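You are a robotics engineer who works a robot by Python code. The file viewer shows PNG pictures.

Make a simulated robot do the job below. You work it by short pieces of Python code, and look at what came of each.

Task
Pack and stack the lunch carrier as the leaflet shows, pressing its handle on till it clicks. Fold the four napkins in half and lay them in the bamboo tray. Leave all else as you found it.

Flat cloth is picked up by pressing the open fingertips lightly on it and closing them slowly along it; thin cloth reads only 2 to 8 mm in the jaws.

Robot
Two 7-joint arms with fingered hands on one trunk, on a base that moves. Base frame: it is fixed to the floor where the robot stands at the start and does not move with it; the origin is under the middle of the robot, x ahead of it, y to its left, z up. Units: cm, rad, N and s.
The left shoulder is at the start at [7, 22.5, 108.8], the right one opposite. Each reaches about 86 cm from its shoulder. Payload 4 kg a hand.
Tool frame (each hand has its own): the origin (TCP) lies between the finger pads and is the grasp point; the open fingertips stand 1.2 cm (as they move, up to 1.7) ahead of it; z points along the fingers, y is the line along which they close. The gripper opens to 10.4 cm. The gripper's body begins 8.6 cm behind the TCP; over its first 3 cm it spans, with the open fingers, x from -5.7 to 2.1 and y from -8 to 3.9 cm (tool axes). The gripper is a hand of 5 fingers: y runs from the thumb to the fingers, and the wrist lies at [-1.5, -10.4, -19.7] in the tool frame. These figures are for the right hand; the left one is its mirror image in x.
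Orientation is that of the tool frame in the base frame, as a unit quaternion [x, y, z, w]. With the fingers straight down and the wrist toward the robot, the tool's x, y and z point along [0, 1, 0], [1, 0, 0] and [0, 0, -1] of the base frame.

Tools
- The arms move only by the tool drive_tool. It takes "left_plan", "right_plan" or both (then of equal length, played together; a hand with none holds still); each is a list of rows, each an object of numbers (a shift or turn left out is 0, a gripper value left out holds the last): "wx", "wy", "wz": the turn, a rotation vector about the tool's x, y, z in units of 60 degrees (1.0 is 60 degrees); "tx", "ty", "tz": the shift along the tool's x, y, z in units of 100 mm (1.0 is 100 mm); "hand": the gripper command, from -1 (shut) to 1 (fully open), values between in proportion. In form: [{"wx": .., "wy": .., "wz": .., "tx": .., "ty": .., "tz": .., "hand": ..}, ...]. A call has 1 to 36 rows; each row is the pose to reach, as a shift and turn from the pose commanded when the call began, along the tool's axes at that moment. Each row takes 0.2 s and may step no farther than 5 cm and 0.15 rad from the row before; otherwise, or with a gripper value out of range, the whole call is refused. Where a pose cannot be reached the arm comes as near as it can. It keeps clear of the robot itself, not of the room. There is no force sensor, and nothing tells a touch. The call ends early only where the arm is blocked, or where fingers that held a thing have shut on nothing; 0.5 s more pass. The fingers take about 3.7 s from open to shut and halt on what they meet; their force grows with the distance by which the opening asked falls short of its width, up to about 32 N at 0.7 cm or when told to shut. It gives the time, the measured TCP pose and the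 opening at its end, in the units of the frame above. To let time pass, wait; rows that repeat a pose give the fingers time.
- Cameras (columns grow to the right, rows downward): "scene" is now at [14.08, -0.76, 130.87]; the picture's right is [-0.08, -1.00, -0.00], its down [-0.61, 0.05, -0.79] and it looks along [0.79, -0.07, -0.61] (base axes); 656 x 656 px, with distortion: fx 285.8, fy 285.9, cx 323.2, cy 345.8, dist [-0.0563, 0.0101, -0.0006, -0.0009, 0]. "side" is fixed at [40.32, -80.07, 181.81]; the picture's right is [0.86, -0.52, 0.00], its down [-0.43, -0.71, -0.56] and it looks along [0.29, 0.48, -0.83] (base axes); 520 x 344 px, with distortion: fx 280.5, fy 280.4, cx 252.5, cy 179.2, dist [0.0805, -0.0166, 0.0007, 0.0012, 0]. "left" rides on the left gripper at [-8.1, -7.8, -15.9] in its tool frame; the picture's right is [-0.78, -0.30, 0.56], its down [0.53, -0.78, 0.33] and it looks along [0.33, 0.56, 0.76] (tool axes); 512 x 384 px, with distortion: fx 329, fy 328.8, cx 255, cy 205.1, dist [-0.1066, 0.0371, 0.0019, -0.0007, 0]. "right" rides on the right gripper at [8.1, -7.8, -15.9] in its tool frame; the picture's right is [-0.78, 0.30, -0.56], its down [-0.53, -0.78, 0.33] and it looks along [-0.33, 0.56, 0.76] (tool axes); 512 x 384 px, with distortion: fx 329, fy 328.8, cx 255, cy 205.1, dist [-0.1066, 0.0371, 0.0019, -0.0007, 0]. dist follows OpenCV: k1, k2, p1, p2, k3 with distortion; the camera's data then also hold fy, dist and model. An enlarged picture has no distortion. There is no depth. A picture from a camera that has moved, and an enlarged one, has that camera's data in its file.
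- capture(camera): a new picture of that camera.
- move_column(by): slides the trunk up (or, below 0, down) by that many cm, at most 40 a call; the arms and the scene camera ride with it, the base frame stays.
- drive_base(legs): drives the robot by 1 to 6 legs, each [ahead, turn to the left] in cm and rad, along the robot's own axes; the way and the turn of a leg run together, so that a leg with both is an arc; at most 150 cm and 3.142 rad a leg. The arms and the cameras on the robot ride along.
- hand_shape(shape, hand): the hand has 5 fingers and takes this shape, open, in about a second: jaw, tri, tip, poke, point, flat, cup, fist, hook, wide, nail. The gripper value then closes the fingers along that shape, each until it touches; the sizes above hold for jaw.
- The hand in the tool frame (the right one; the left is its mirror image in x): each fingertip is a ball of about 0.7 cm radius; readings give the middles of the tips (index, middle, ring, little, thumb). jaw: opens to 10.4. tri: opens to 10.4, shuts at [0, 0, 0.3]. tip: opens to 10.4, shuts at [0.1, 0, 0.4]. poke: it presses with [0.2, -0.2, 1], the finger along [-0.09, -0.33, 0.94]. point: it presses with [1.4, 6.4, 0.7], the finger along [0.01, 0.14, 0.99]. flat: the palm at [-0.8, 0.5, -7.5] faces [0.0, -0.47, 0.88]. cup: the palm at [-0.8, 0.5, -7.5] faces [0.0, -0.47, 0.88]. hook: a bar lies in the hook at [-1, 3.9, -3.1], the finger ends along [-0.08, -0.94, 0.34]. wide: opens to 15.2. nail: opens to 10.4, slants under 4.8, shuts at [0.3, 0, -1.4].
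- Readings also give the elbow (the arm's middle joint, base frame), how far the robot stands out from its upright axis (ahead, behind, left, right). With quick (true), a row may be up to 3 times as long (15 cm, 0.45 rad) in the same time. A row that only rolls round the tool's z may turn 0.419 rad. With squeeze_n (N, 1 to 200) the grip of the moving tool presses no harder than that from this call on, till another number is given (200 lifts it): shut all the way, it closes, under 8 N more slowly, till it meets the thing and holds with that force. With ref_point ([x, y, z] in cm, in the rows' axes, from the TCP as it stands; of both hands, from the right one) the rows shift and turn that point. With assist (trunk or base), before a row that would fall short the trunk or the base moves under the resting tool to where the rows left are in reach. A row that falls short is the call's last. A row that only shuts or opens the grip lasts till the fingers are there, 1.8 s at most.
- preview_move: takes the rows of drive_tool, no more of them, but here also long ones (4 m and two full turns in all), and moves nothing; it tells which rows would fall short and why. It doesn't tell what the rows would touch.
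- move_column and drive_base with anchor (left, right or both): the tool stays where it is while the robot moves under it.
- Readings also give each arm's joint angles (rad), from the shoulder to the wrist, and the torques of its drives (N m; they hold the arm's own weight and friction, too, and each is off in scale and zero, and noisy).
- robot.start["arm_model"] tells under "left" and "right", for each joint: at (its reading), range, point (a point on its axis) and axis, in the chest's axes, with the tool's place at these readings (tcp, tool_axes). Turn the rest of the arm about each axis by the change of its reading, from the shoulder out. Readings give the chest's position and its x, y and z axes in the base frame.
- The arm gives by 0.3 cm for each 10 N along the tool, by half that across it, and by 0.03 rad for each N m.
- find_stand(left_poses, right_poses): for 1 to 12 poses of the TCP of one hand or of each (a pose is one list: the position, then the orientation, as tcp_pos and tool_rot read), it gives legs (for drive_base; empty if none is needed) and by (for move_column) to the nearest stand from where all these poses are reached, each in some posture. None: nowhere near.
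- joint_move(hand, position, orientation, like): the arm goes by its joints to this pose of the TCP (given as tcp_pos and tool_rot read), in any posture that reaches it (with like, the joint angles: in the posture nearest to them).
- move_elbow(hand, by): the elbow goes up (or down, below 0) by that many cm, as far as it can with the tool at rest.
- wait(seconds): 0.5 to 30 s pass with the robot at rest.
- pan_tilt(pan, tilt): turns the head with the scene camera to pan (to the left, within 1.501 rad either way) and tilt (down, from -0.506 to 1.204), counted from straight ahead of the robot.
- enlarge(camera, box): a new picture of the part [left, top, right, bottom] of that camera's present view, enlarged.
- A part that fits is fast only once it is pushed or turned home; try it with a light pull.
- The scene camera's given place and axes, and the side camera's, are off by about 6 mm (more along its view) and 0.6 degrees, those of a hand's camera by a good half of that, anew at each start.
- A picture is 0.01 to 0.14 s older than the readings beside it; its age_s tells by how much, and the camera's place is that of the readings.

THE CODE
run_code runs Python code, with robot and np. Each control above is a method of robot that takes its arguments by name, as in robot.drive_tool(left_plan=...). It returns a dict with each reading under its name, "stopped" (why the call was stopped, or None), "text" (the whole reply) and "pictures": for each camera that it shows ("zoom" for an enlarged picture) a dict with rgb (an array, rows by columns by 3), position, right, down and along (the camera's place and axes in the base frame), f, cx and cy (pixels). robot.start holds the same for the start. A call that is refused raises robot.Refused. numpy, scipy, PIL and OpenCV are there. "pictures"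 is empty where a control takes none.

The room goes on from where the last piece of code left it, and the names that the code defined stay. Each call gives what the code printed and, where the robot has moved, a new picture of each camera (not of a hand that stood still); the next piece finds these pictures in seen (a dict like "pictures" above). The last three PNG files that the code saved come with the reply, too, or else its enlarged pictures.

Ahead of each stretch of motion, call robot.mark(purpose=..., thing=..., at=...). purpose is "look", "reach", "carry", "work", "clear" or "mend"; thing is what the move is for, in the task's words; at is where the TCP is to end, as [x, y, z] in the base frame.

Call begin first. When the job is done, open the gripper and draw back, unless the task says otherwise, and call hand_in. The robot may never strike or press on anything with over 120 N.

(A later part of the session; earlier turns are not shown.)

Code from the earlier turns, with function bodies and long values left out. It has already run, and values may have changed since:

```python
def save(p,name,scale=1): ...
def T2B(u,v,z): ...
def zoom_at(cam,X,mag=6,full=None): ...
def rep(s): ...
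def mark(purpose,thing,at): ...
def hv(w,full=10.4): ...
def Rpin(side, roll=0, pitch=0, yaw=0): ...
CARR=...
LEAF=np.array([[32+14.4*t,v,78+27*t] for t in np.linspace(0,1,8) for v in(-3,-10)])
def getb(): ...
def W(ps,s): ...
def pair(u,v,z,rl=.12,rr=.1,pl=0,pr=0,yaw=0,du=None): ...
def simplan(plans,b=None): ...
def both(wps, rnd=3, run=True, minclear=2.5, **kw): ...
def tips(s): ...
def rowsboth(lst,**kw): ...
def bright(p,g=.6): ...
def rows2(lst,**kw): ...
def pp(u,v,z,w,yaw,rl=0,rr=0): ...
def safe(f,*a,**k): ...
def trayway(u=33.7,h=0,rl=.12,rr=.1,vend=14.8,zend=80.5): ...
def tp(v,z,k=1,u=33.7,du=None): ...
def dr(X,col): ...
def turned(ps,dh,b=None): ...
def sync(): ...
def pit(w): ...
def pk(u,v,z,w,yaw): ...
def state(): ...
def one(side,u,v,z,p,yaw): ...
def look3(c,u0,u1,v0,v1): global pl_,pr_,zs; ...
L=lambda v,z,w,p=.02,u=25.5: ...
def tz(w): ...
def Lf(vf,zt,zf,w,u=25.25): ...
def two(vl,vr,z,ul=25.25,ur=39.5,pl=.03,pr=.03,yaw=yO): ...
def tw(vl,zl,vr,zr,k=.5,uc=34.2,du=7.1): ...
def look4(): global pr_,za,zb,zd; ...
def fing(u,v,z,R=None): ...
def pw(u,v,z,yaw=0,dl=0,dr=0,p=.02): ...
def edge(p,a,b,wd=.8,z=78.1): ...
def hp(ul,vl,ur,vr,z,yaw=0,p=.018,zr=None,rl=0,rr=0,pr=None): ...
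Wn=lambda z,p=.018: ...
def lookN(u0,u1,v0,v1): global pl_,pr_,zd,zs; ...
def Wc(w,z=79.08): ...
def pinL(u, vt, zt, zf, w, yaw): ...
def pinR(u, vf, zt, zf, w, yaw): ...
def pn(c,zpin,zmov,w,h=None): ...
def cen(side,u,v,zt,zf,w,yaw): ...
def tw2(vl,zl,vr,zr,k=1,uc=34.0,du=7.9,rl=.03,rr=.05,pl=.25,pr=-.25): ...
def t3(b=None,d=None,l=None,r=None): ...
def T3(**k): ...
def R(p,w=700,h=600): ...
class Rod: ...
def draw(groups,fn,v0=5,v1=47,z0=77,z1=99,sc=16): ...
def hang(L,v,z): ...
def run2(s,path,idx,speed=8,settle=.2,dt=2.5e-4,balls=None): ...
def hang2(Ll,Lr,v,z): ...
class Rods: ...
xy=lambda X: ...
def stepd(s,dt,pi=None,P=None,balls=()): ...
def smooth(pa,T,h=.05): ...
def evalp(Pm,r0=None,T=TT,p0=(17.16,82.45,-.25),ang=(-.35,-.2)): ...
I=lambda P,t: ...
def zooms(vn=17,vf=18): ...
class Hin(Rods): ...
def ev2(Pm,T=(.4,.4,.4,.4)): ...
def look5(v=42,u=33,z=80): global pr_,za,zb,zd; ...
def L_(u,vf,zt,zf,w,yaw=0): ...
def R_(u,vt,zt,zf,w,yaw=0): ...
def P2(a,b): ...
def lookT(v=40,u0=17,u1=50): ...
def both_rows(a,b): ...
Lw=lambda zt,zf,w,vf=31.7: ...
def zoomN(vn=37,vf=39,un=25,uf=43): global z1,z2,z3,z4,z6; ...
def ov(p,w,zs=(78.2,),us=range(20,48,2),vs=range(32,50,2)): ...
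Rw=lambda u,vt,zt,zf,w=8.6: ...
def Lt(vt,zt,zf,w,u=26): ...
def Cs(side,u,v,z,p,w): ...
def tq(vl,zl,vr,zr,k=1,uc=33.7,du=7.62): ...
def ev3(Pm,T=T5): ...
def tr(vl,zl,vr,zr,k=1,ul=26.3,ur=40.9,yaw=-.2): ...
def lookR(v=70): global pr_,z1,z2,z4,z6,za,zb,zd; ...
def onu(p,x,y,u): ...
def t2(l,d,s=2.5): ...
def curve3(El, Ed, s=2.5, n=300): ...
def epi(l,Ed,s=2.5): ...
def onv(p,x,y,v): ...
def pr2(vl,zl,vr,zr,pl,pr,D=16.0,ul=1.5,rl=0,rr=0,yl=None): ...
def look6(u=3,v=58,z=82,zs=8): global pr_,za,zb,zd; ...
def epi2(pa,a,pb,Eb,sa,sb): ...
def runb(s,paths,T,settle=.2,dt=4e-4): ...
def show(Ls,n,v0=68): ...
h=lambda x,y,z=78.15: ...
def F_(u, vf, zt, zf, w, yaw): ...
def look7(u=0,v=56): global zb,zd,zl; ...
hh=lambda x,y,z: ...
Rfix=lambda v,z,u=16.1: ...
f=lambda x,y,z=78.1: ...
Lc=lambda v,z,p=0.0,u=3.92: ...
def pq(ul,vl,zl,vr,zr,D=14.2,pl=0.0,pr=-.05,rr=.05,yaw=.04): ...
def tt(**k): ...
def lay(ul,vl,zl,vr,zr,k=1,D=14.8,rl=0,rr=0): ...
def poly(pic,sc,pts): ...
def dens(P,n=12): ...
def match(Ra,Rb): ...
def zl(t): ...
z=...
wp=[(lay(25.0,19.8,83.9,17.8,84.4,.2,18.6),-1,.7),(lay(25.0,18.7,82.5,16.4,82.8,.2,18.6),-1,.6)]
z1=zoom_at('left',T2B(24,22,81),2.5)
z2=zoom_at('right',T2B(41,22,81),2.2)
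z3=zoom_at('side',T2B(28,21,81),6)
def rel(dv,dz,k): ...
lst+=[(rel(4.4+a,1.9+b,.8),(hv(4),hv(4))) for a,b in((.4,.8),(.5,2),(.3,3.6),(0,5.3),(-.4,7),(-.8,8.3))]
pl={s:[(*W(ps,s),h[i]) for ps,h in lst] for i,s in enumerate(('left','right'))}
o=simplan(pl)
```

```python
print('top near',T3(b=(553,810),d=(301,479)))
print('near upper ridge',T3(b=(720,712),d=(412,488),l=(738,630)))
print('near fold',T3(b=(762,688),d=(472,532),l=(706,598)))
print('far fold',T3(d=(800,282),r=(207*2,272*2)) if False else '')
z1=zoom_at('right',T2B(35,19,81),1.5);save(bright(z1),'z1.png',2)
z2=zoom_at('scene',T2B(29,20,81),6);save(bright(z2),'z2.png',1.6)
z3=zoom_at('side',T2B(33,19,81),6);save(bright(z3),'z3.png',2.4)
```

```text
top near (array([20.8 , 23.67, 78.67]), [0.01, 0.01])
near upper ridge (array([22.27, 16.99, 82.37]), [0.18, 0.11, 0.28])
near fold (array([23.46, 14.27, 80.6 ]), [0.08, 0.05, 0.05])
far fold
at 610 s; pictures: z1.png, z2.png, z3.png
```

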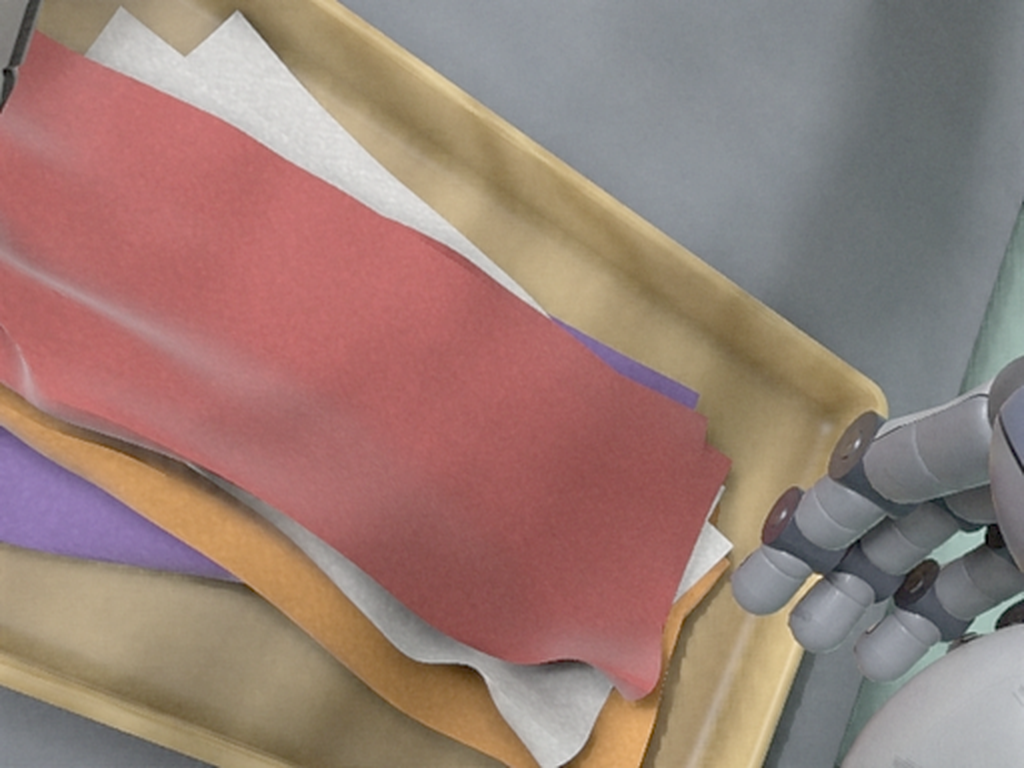

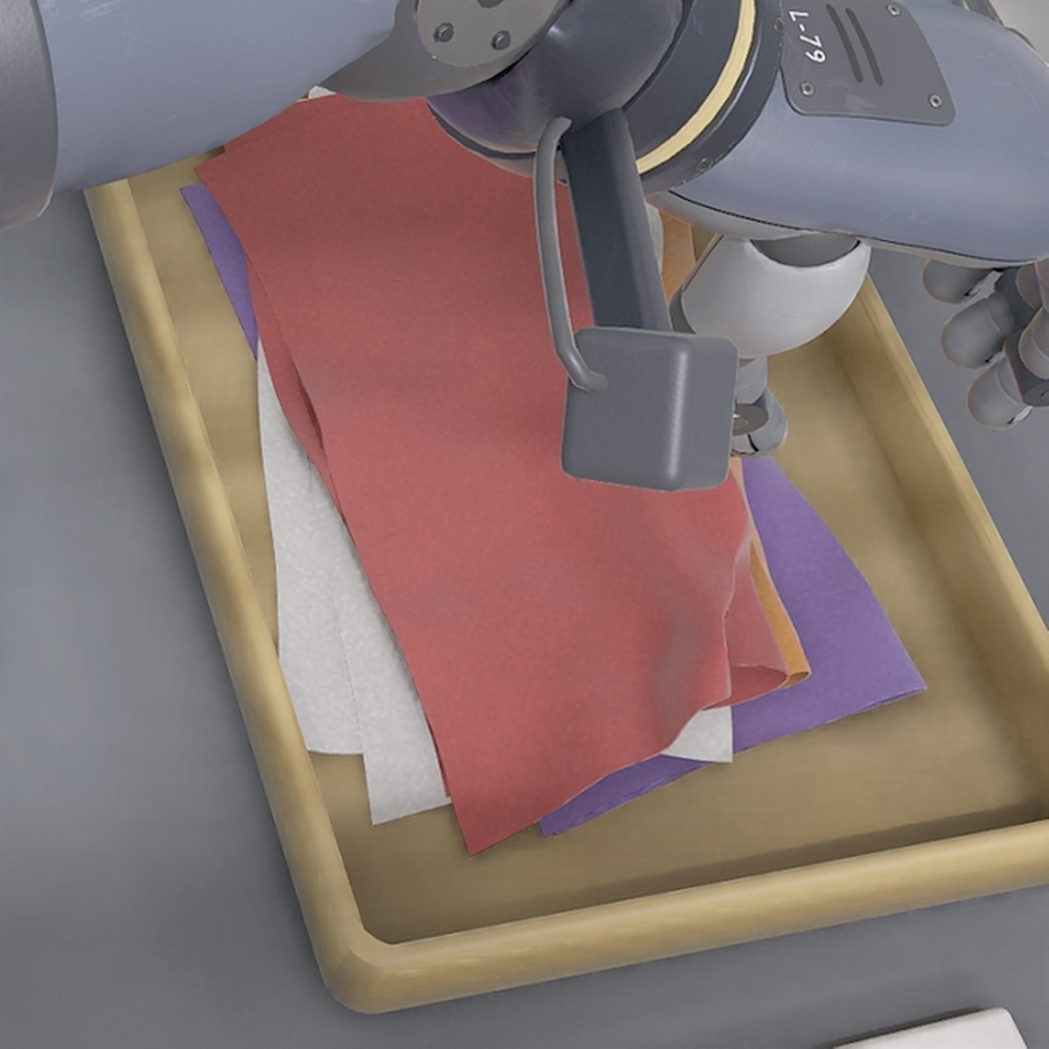

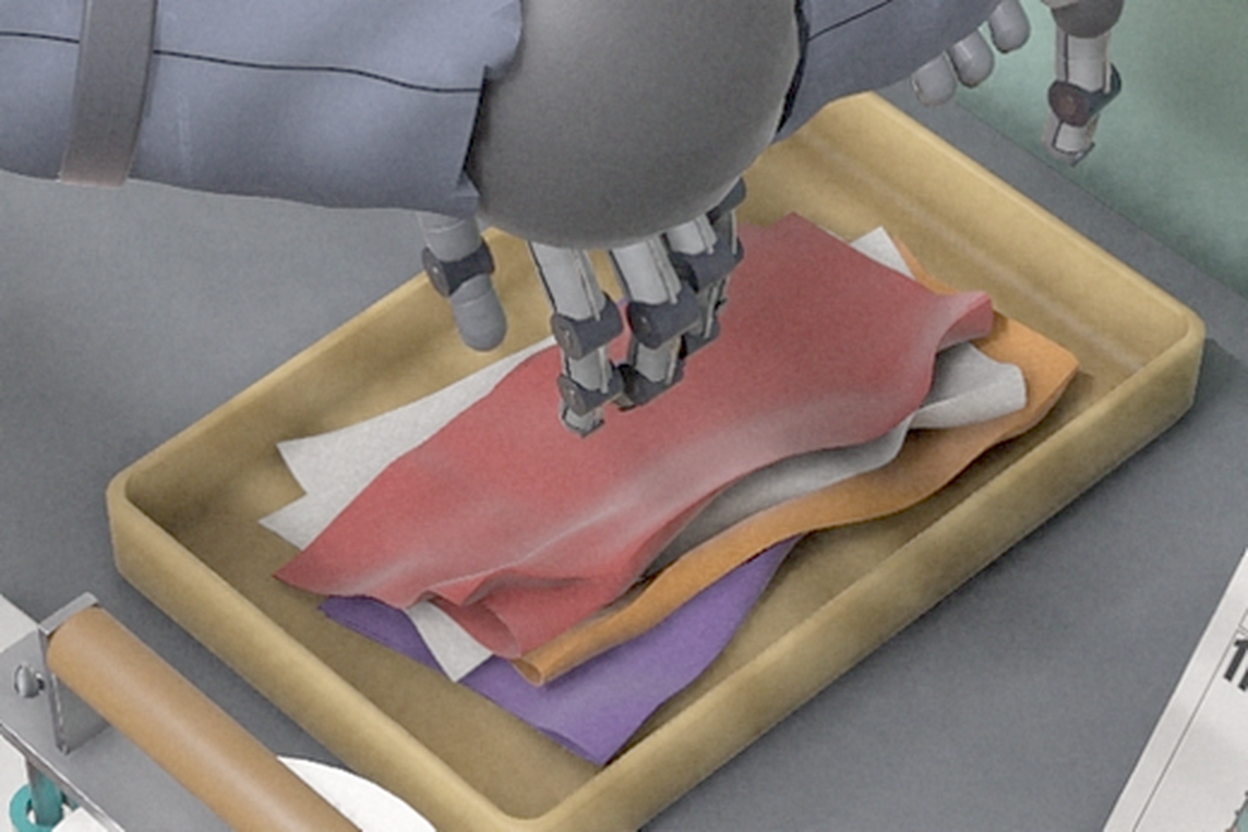

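```python
print(np.array(CARR).min(0).round(1),np.array(CARR).max(0).round(1),np.array(LEAF).min(0).round(1),np.array(LEAF).max(0).round(1))
def pr2(L,Rr,k=.8): return {'left':(np.array(L,float),Rpin('left',0,.25*k,0)),'right':(np.array(Rr,float),Rpin('right',0,-.25*k,0))}
for Lq,Rq in (((17,42,104),(33,18,108)),((18,45,102),(34,20,106)),((18,45,104),(30,18,112))):
    wp=[(pr2((24,20,97),(42,14.5,98.5)),1,2.0),(pr2(Lq,Rq),1,3.0)]
    print(Lq,Rq);both(wp,run=False)
```

```text
[-5.9 -8.7 85. ] [  6.1   8.7 108.3] [ 32. -10.  78.] [ 46.4  -3.  105. ]
(17, 42, 104) (33, 18, 108)
  sim left clear 29.5 margin (0.23, 4) j6min 0.72 err 0.0 q [ 1.25  0.69 -1.43  2.29  1.32 -0.84  0.03]
  sim right clear 9.3 margin (0.57, 6) j6min 1.31 err 0.0 q [ 1.51  1.01 -1.4   1.66  1.91 -1.44 -0.96]
  hand gap 9.0
13 rows; every row is in reach
left fingertips at the last pose, as now bent (base frame): [[72.1, 18.2, 104.1], [73.8, 18.5, 104.1], [75.4, 18.9, 104.5], [76.9, 19.3, 105.7], [71.5, 23.7, 103.1]]
right fingertips at the last pose, as now bent (base frame): [[91.7, 3.4, 107.0], [93.3, 3.8, 107.0], [95.0, 4.2, 107.3], [96.2, 5.0, 108.5], [93.4, -1.7, 108.2]]
(18, 45, 102) (34, 20, 106)
  sim left clear 29.5 margin (0.23, 2) j6min 0.72 err 0.0 q [ 1.22  0.8  -1.45  2.28  1.39 -0.78 -0.12]
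  sim right clear 9.2 margin (0.62, 6) j6min 1.31 err 0.0 q [ 1.48  0.96 -1.42  1.64  1.88 -1.39 -0.95]
  hand gap 8.9
14 rows; every row is in reach
left fingertips at the last pose, as now bent (base frame): [[72.5, 21.3, 102.1], [74.1, 21.7, 102.1], [75.7, 22.0, 102.5], [77.2, 22.4, 103.7], [71.8, 26.8, 101.1]]
right fingertips at the last pose, as now bent (base frame): [[92.2, 5.6, 105.0], [93.9, 6.0, 105.0], [95.5, 6.4, 105.3], [96.8, 7.2, 106.5], [94.0, 0.5, 106.2]]
(18, 45, 104) (30, 18, 112)
  sim left clear 29.5 margin (0.22, 4) j6min 0.72 err 0.0 q [ 1.25  0.8  -1.41  2.29  1.43 -0.82 -0.1 ]
  sim right clear 9.3 margin (0.51, 6) j6min 1.31 err 0.0 q [ 1.58  1.08 -1.36  1.77  1.96 -1.5  -0.88]
  hand gap 9.0
14 rows; every row is in reach
left fingertips at the last pose, as now bent (base frame): [[72.5, 21.3, 104.1], [74.1, 21.7, 104.1], [75.7, 22.0, 104.5], [77.2, 22.4, 105.7], [71.9, 26.8, 103.1]]
right fingertips at the last pose, as now bent (base frame): [[88.7, 2.8, 111.0], [90.4, 3.2, 111.0], [92.0, 3.6, 111.3], [93.3, 4.3, 112.5], [90.5, -2.3, 112.2]]
at 610 s; pictures: scene, side
```

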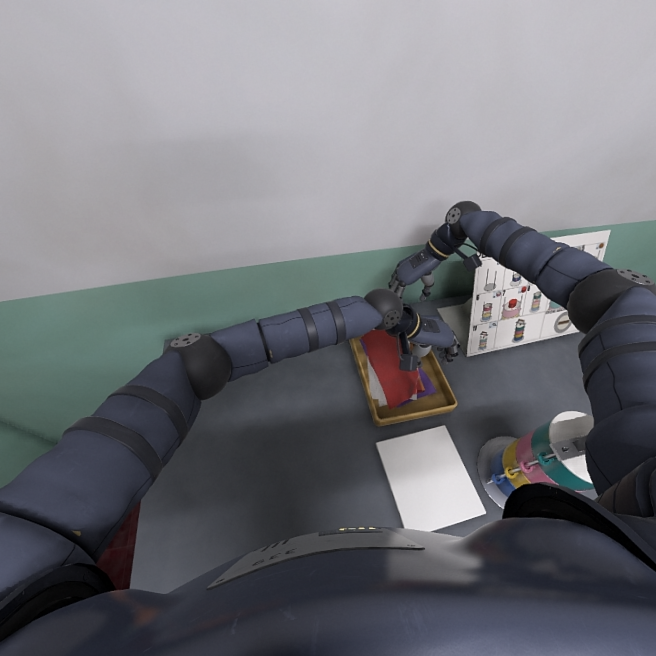

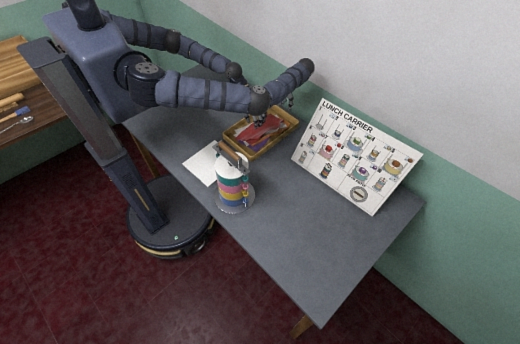

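```python
wp=[(pr2((24,20,97),(42,14.5,98.5)),1,2.0),(pr2((20,43,103),(33,19,107)),1,2.6)]
mark('clear','napkins in the bamboo tray',T2B(20,43,103))
safe(both,wp,squeeze_n=200)
state()
z2=zoom_at('scene',T2B(32,19,81),4.5);save(bright(z2),'z2.png',1.6)
z3=zoom_at('side',T2B(33,19,81),6);save(bright(z3),'z3.png',2.4)
z1=zoom_at('side',T2B(0,0,93),5);save(bright(z1),'z1.png',2.4)
```

```text
sim left clear 29.5 margin (0.24, 2) j6min 0.72 err 0.0 q [ 1.24  0.72 -1.42  2.2   1.42 -0.81 -0.13]
  sim right clear 9.3 margin (0.6, 6) j6min 1.31 err 0.0 q [ 1.49  1.   -1.41  1.67  1.9  -1.41 -0.94]
  hand gap 9.0
left t 613.3 at [ 74.88  22.61 103.02] err [ 0.107 -0.042  0.02 ] rot err [-0.002  0.001 -0.002] open 9.42 q [1.244, 0.719, -1.422, 2.194, 1.431, -0.813, -0.131] chest z 126.2
right t 613.3 at [ 92.62   2.1  106.96] err [-0.016  0.086 -0.04 ] rot err [-0.001 -0.004  0.005] open 10.07 q [1.52, 1.004, -1.436, 1.679, 1.909, -1.398, -0.949] chest z 126.2
left open 9.42 tcp [ 20.09  42.94 103.02] tips [[19.45, 37.1, 103.91], [21.16, 37.05, 103.81], [20.12, 48.65, 101.76]] tq [ 8.47  0.31  5.38 -3.81  0.4   0.35 -0.03]
right open 10.07 tcp [ 33.    19.09 106.96] tips [[32.39, 24.29, 105.44], [34.08, 24.75, 105.39], [33.01, 13.15, 108.01]] tq [ 4.83 -1.02  3.27 -3.78  0.46 -0.04 -0.03]
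at 615 s; pictures: scene, right, left, side, z2.png, z3.png, z1.png
```

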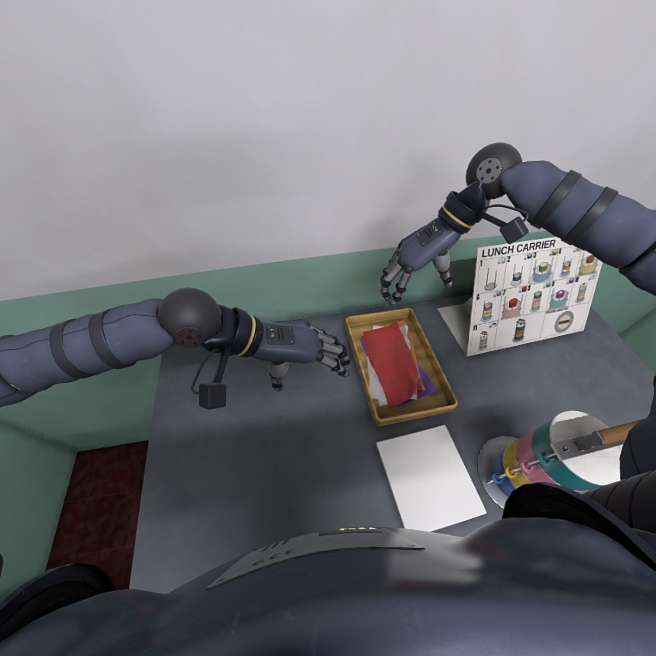

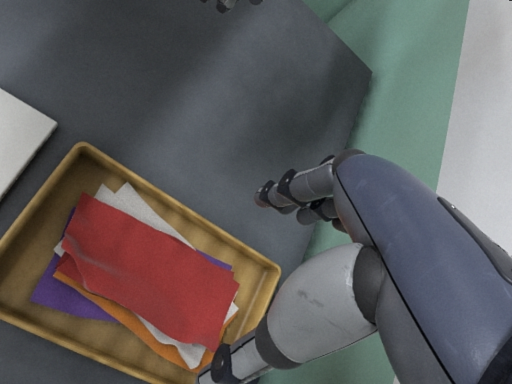

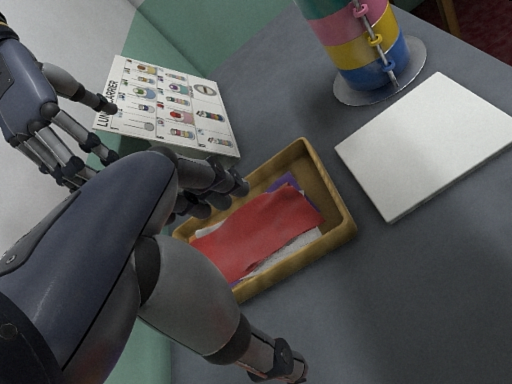

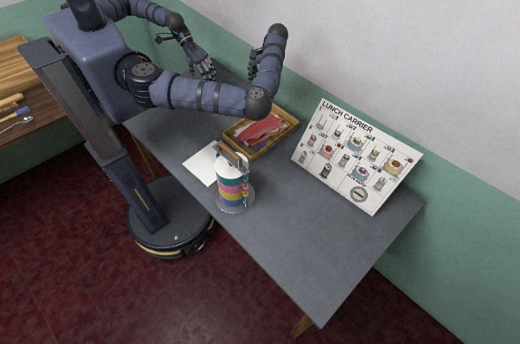

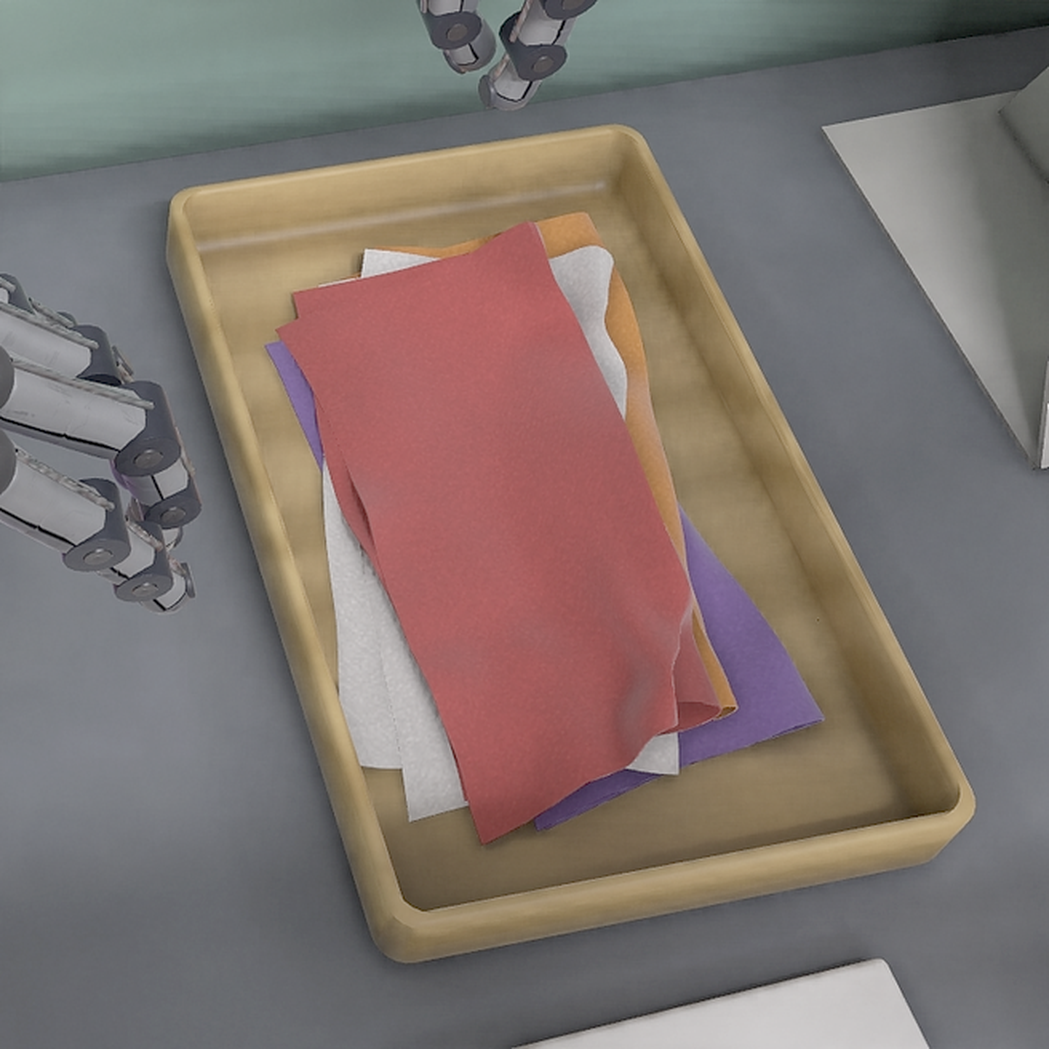

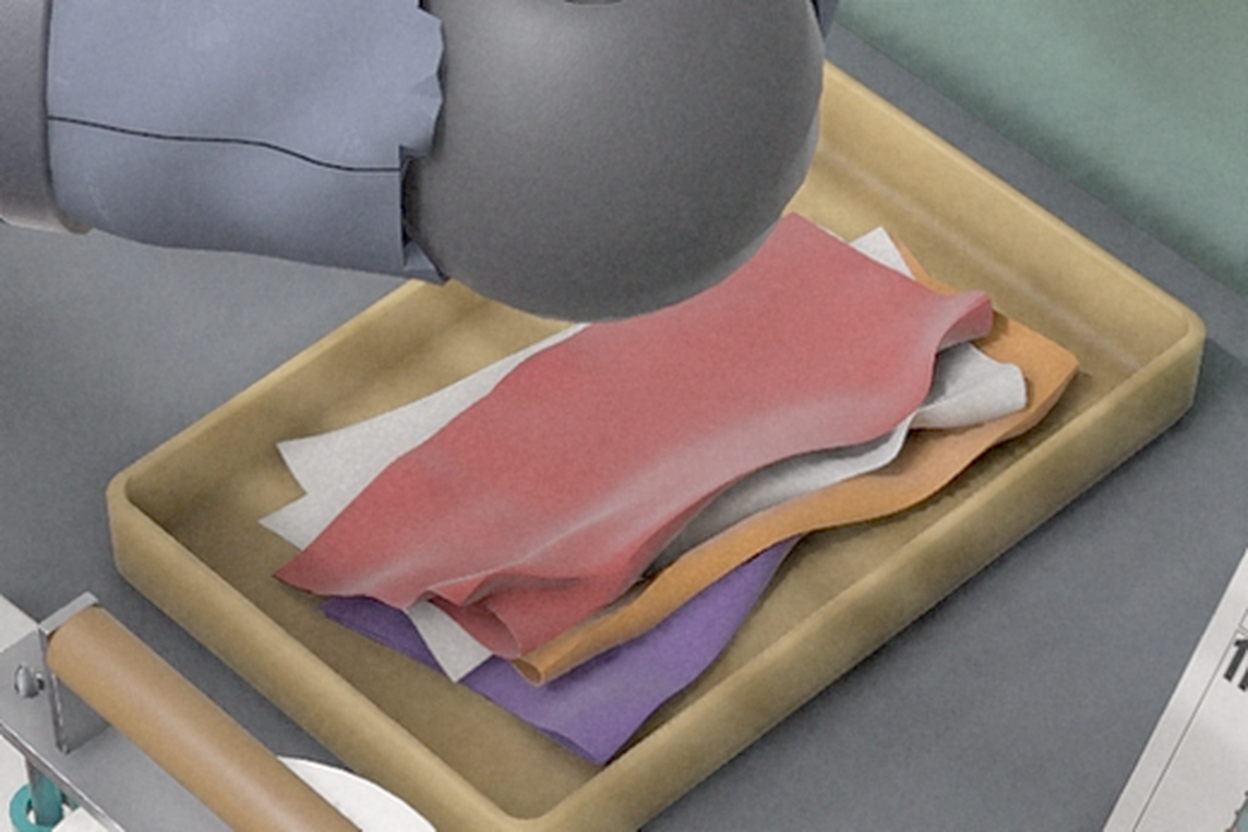

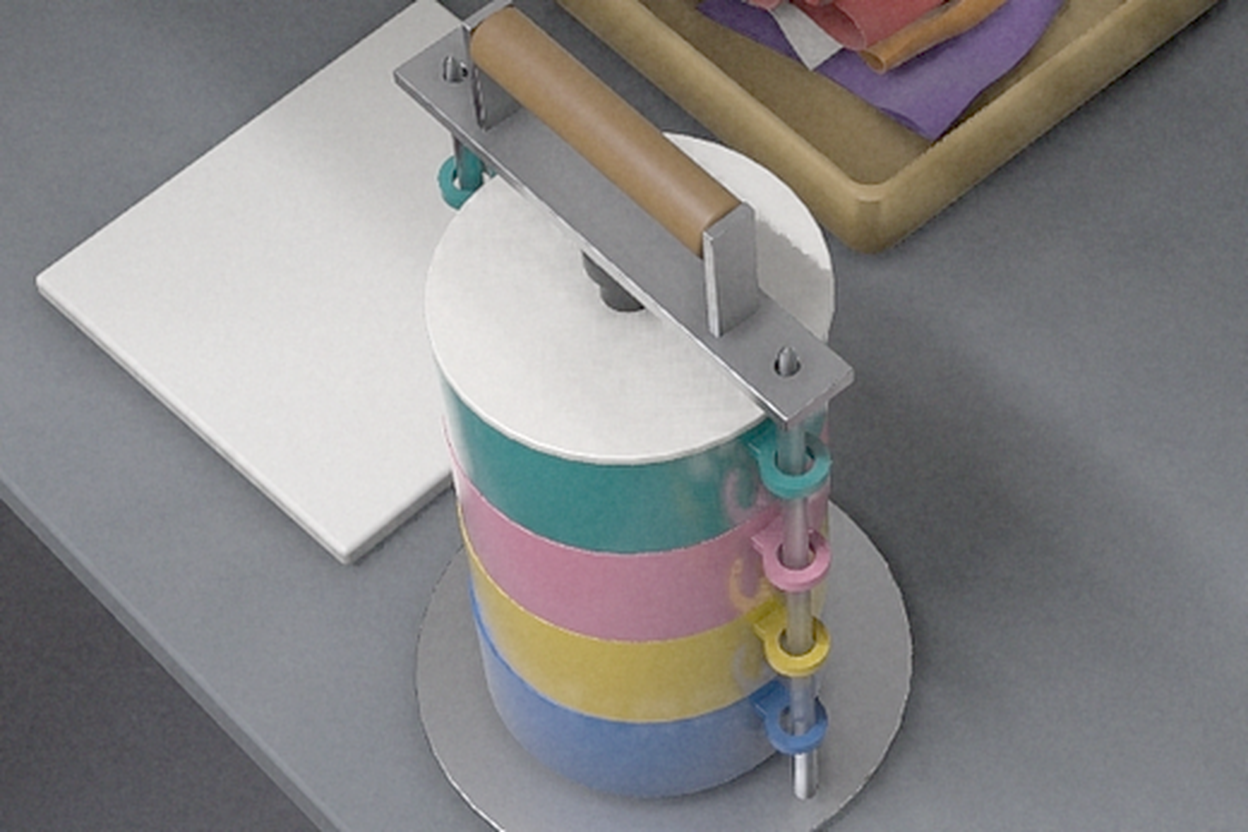

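```python
from PIL import Image
a=robot.start['pictures']['side']['rgb'];c=robot.capture(camera='side')['pictures']['side']['rgb']
im=Image.fromarray(np.vstack([a,c]).astype('uint8'));im=im.resize((im.width*2,im.height*2),Image.LANCZOS);im.save('cmp.png')
zz=zoom_at('scene',T2B(39,-16,92),4);save(bright(zz),'leaf.png',1.8)
```

```text
at 618 s; pictures: cmp.png, leaf.png
```

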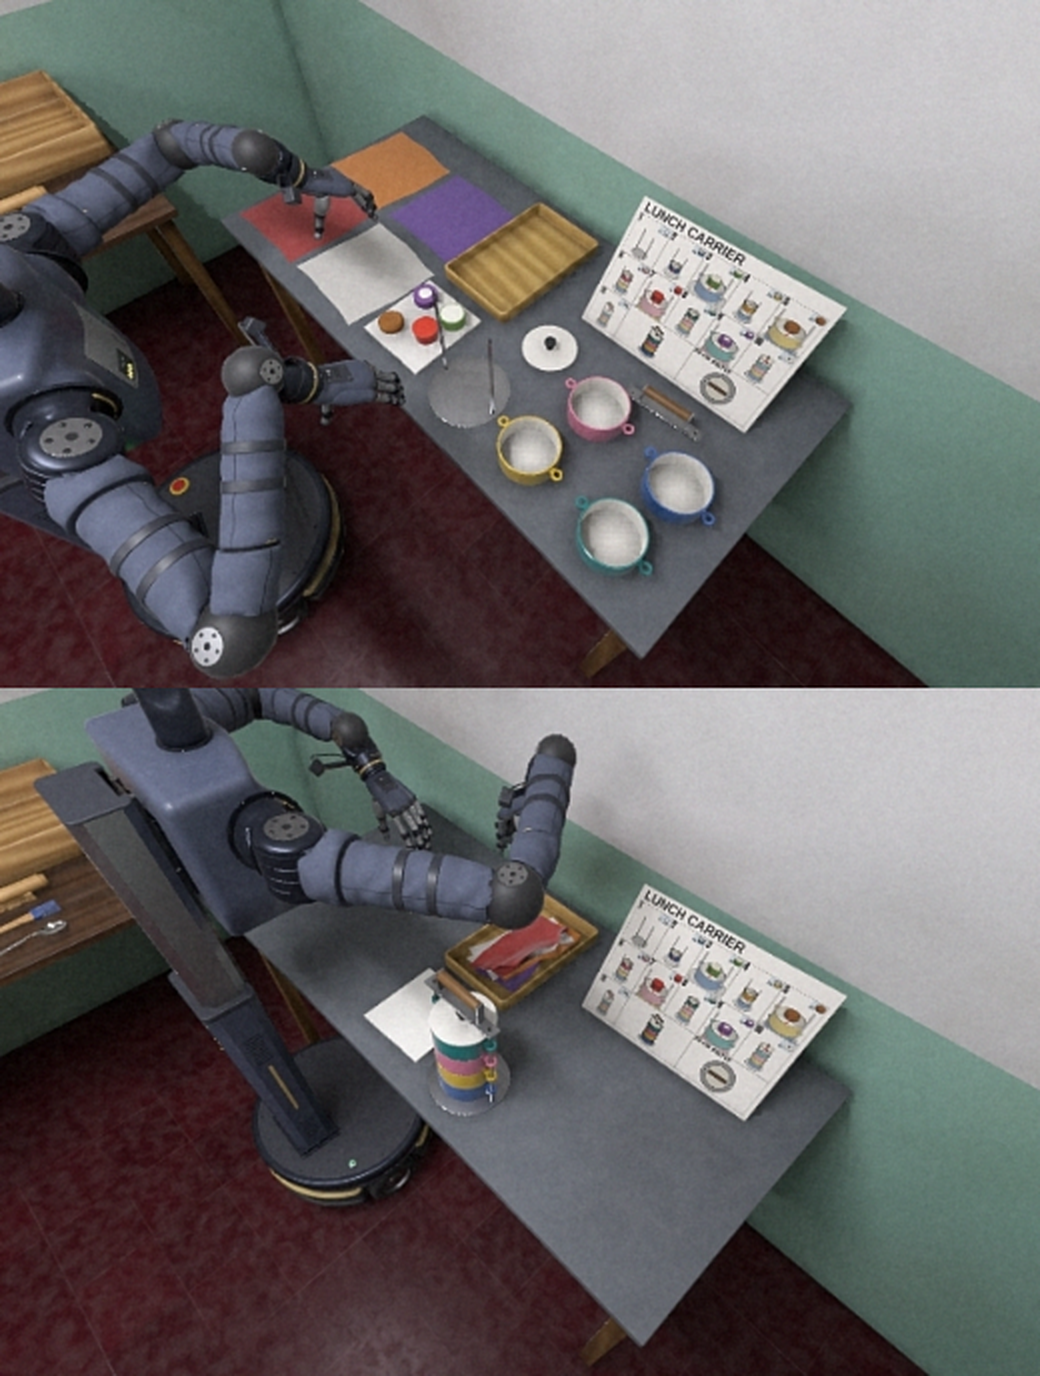

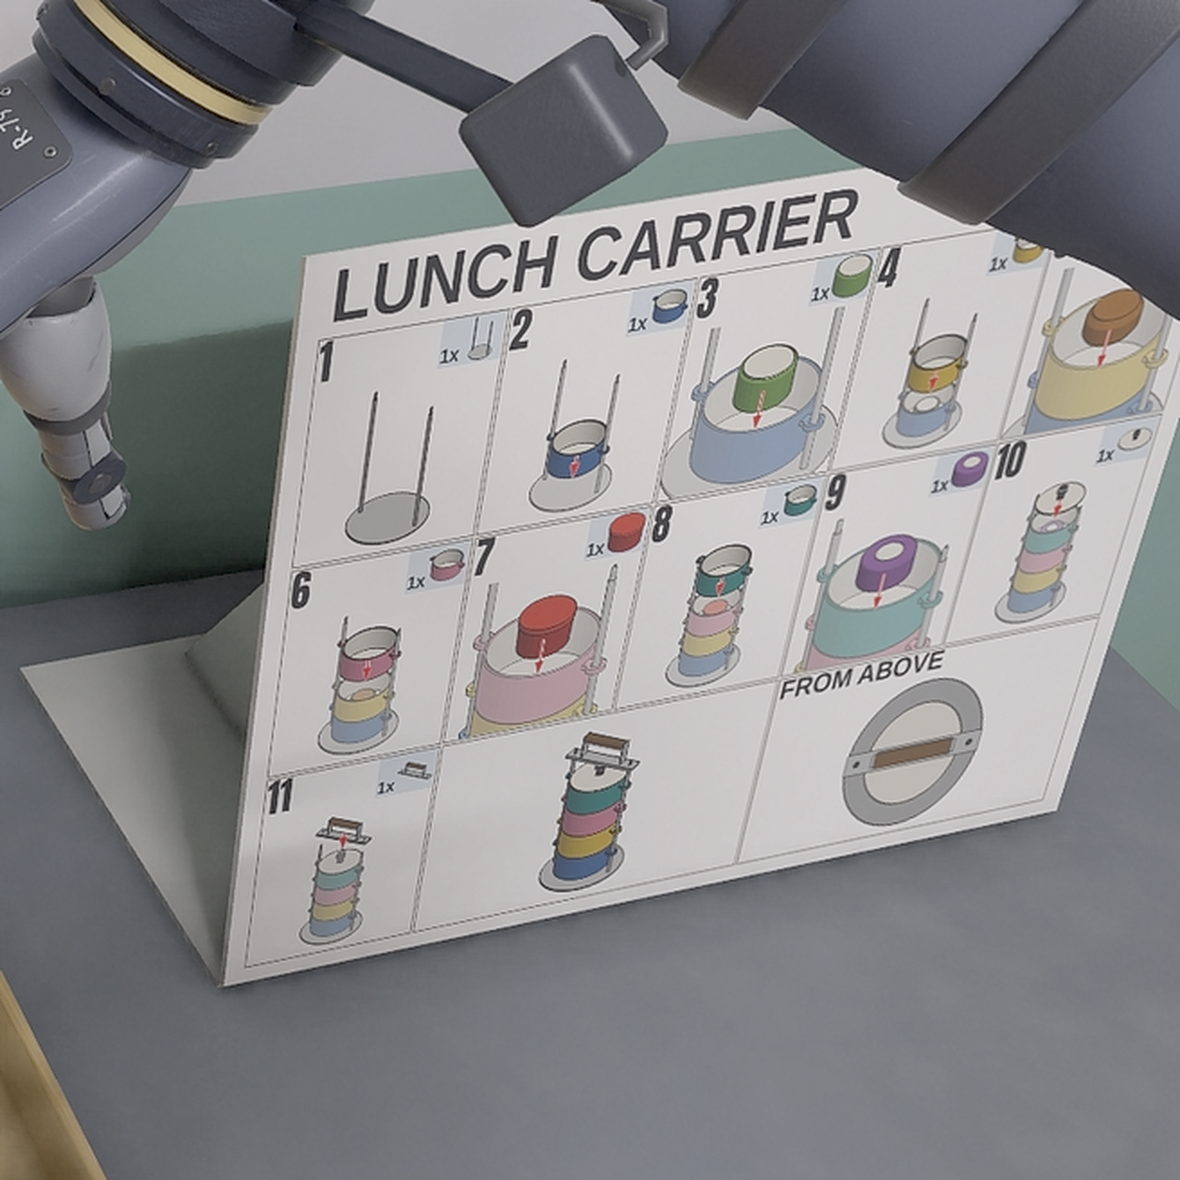

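```python
z=robot.enlarge(camera='side',box=[0,20,150,160])['pictures']['zoom'];save(z['rgb'],'s.png',2)
```

```text
Traceback (most recent call last):
  File "code304", line 1, in <module>
    z=robot.enlarge(camera='side',box=[0,20,150,160])['pictures']['zoom'];save(z['rgb'],'s.png',2)
                                                                          ~~~~^^^^^^^^^^^^^^^^^^^^
  File "code1", line 3, in save
    im=Image.fromarray(p['rgb'])
                       ~^^^^^^^
IndexError: only integers, slices (`:`), ellipsis (`...`), numpy.newaxis (`None`) and integer or boolean arrays are valid indices
at 620 s; pictures: 2139_zoom.png
```

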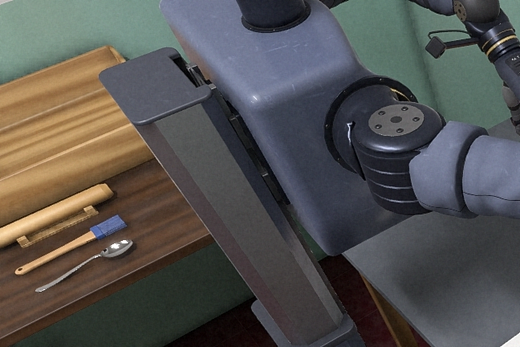

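Request:
hand_in()

```text
Handed in.
```

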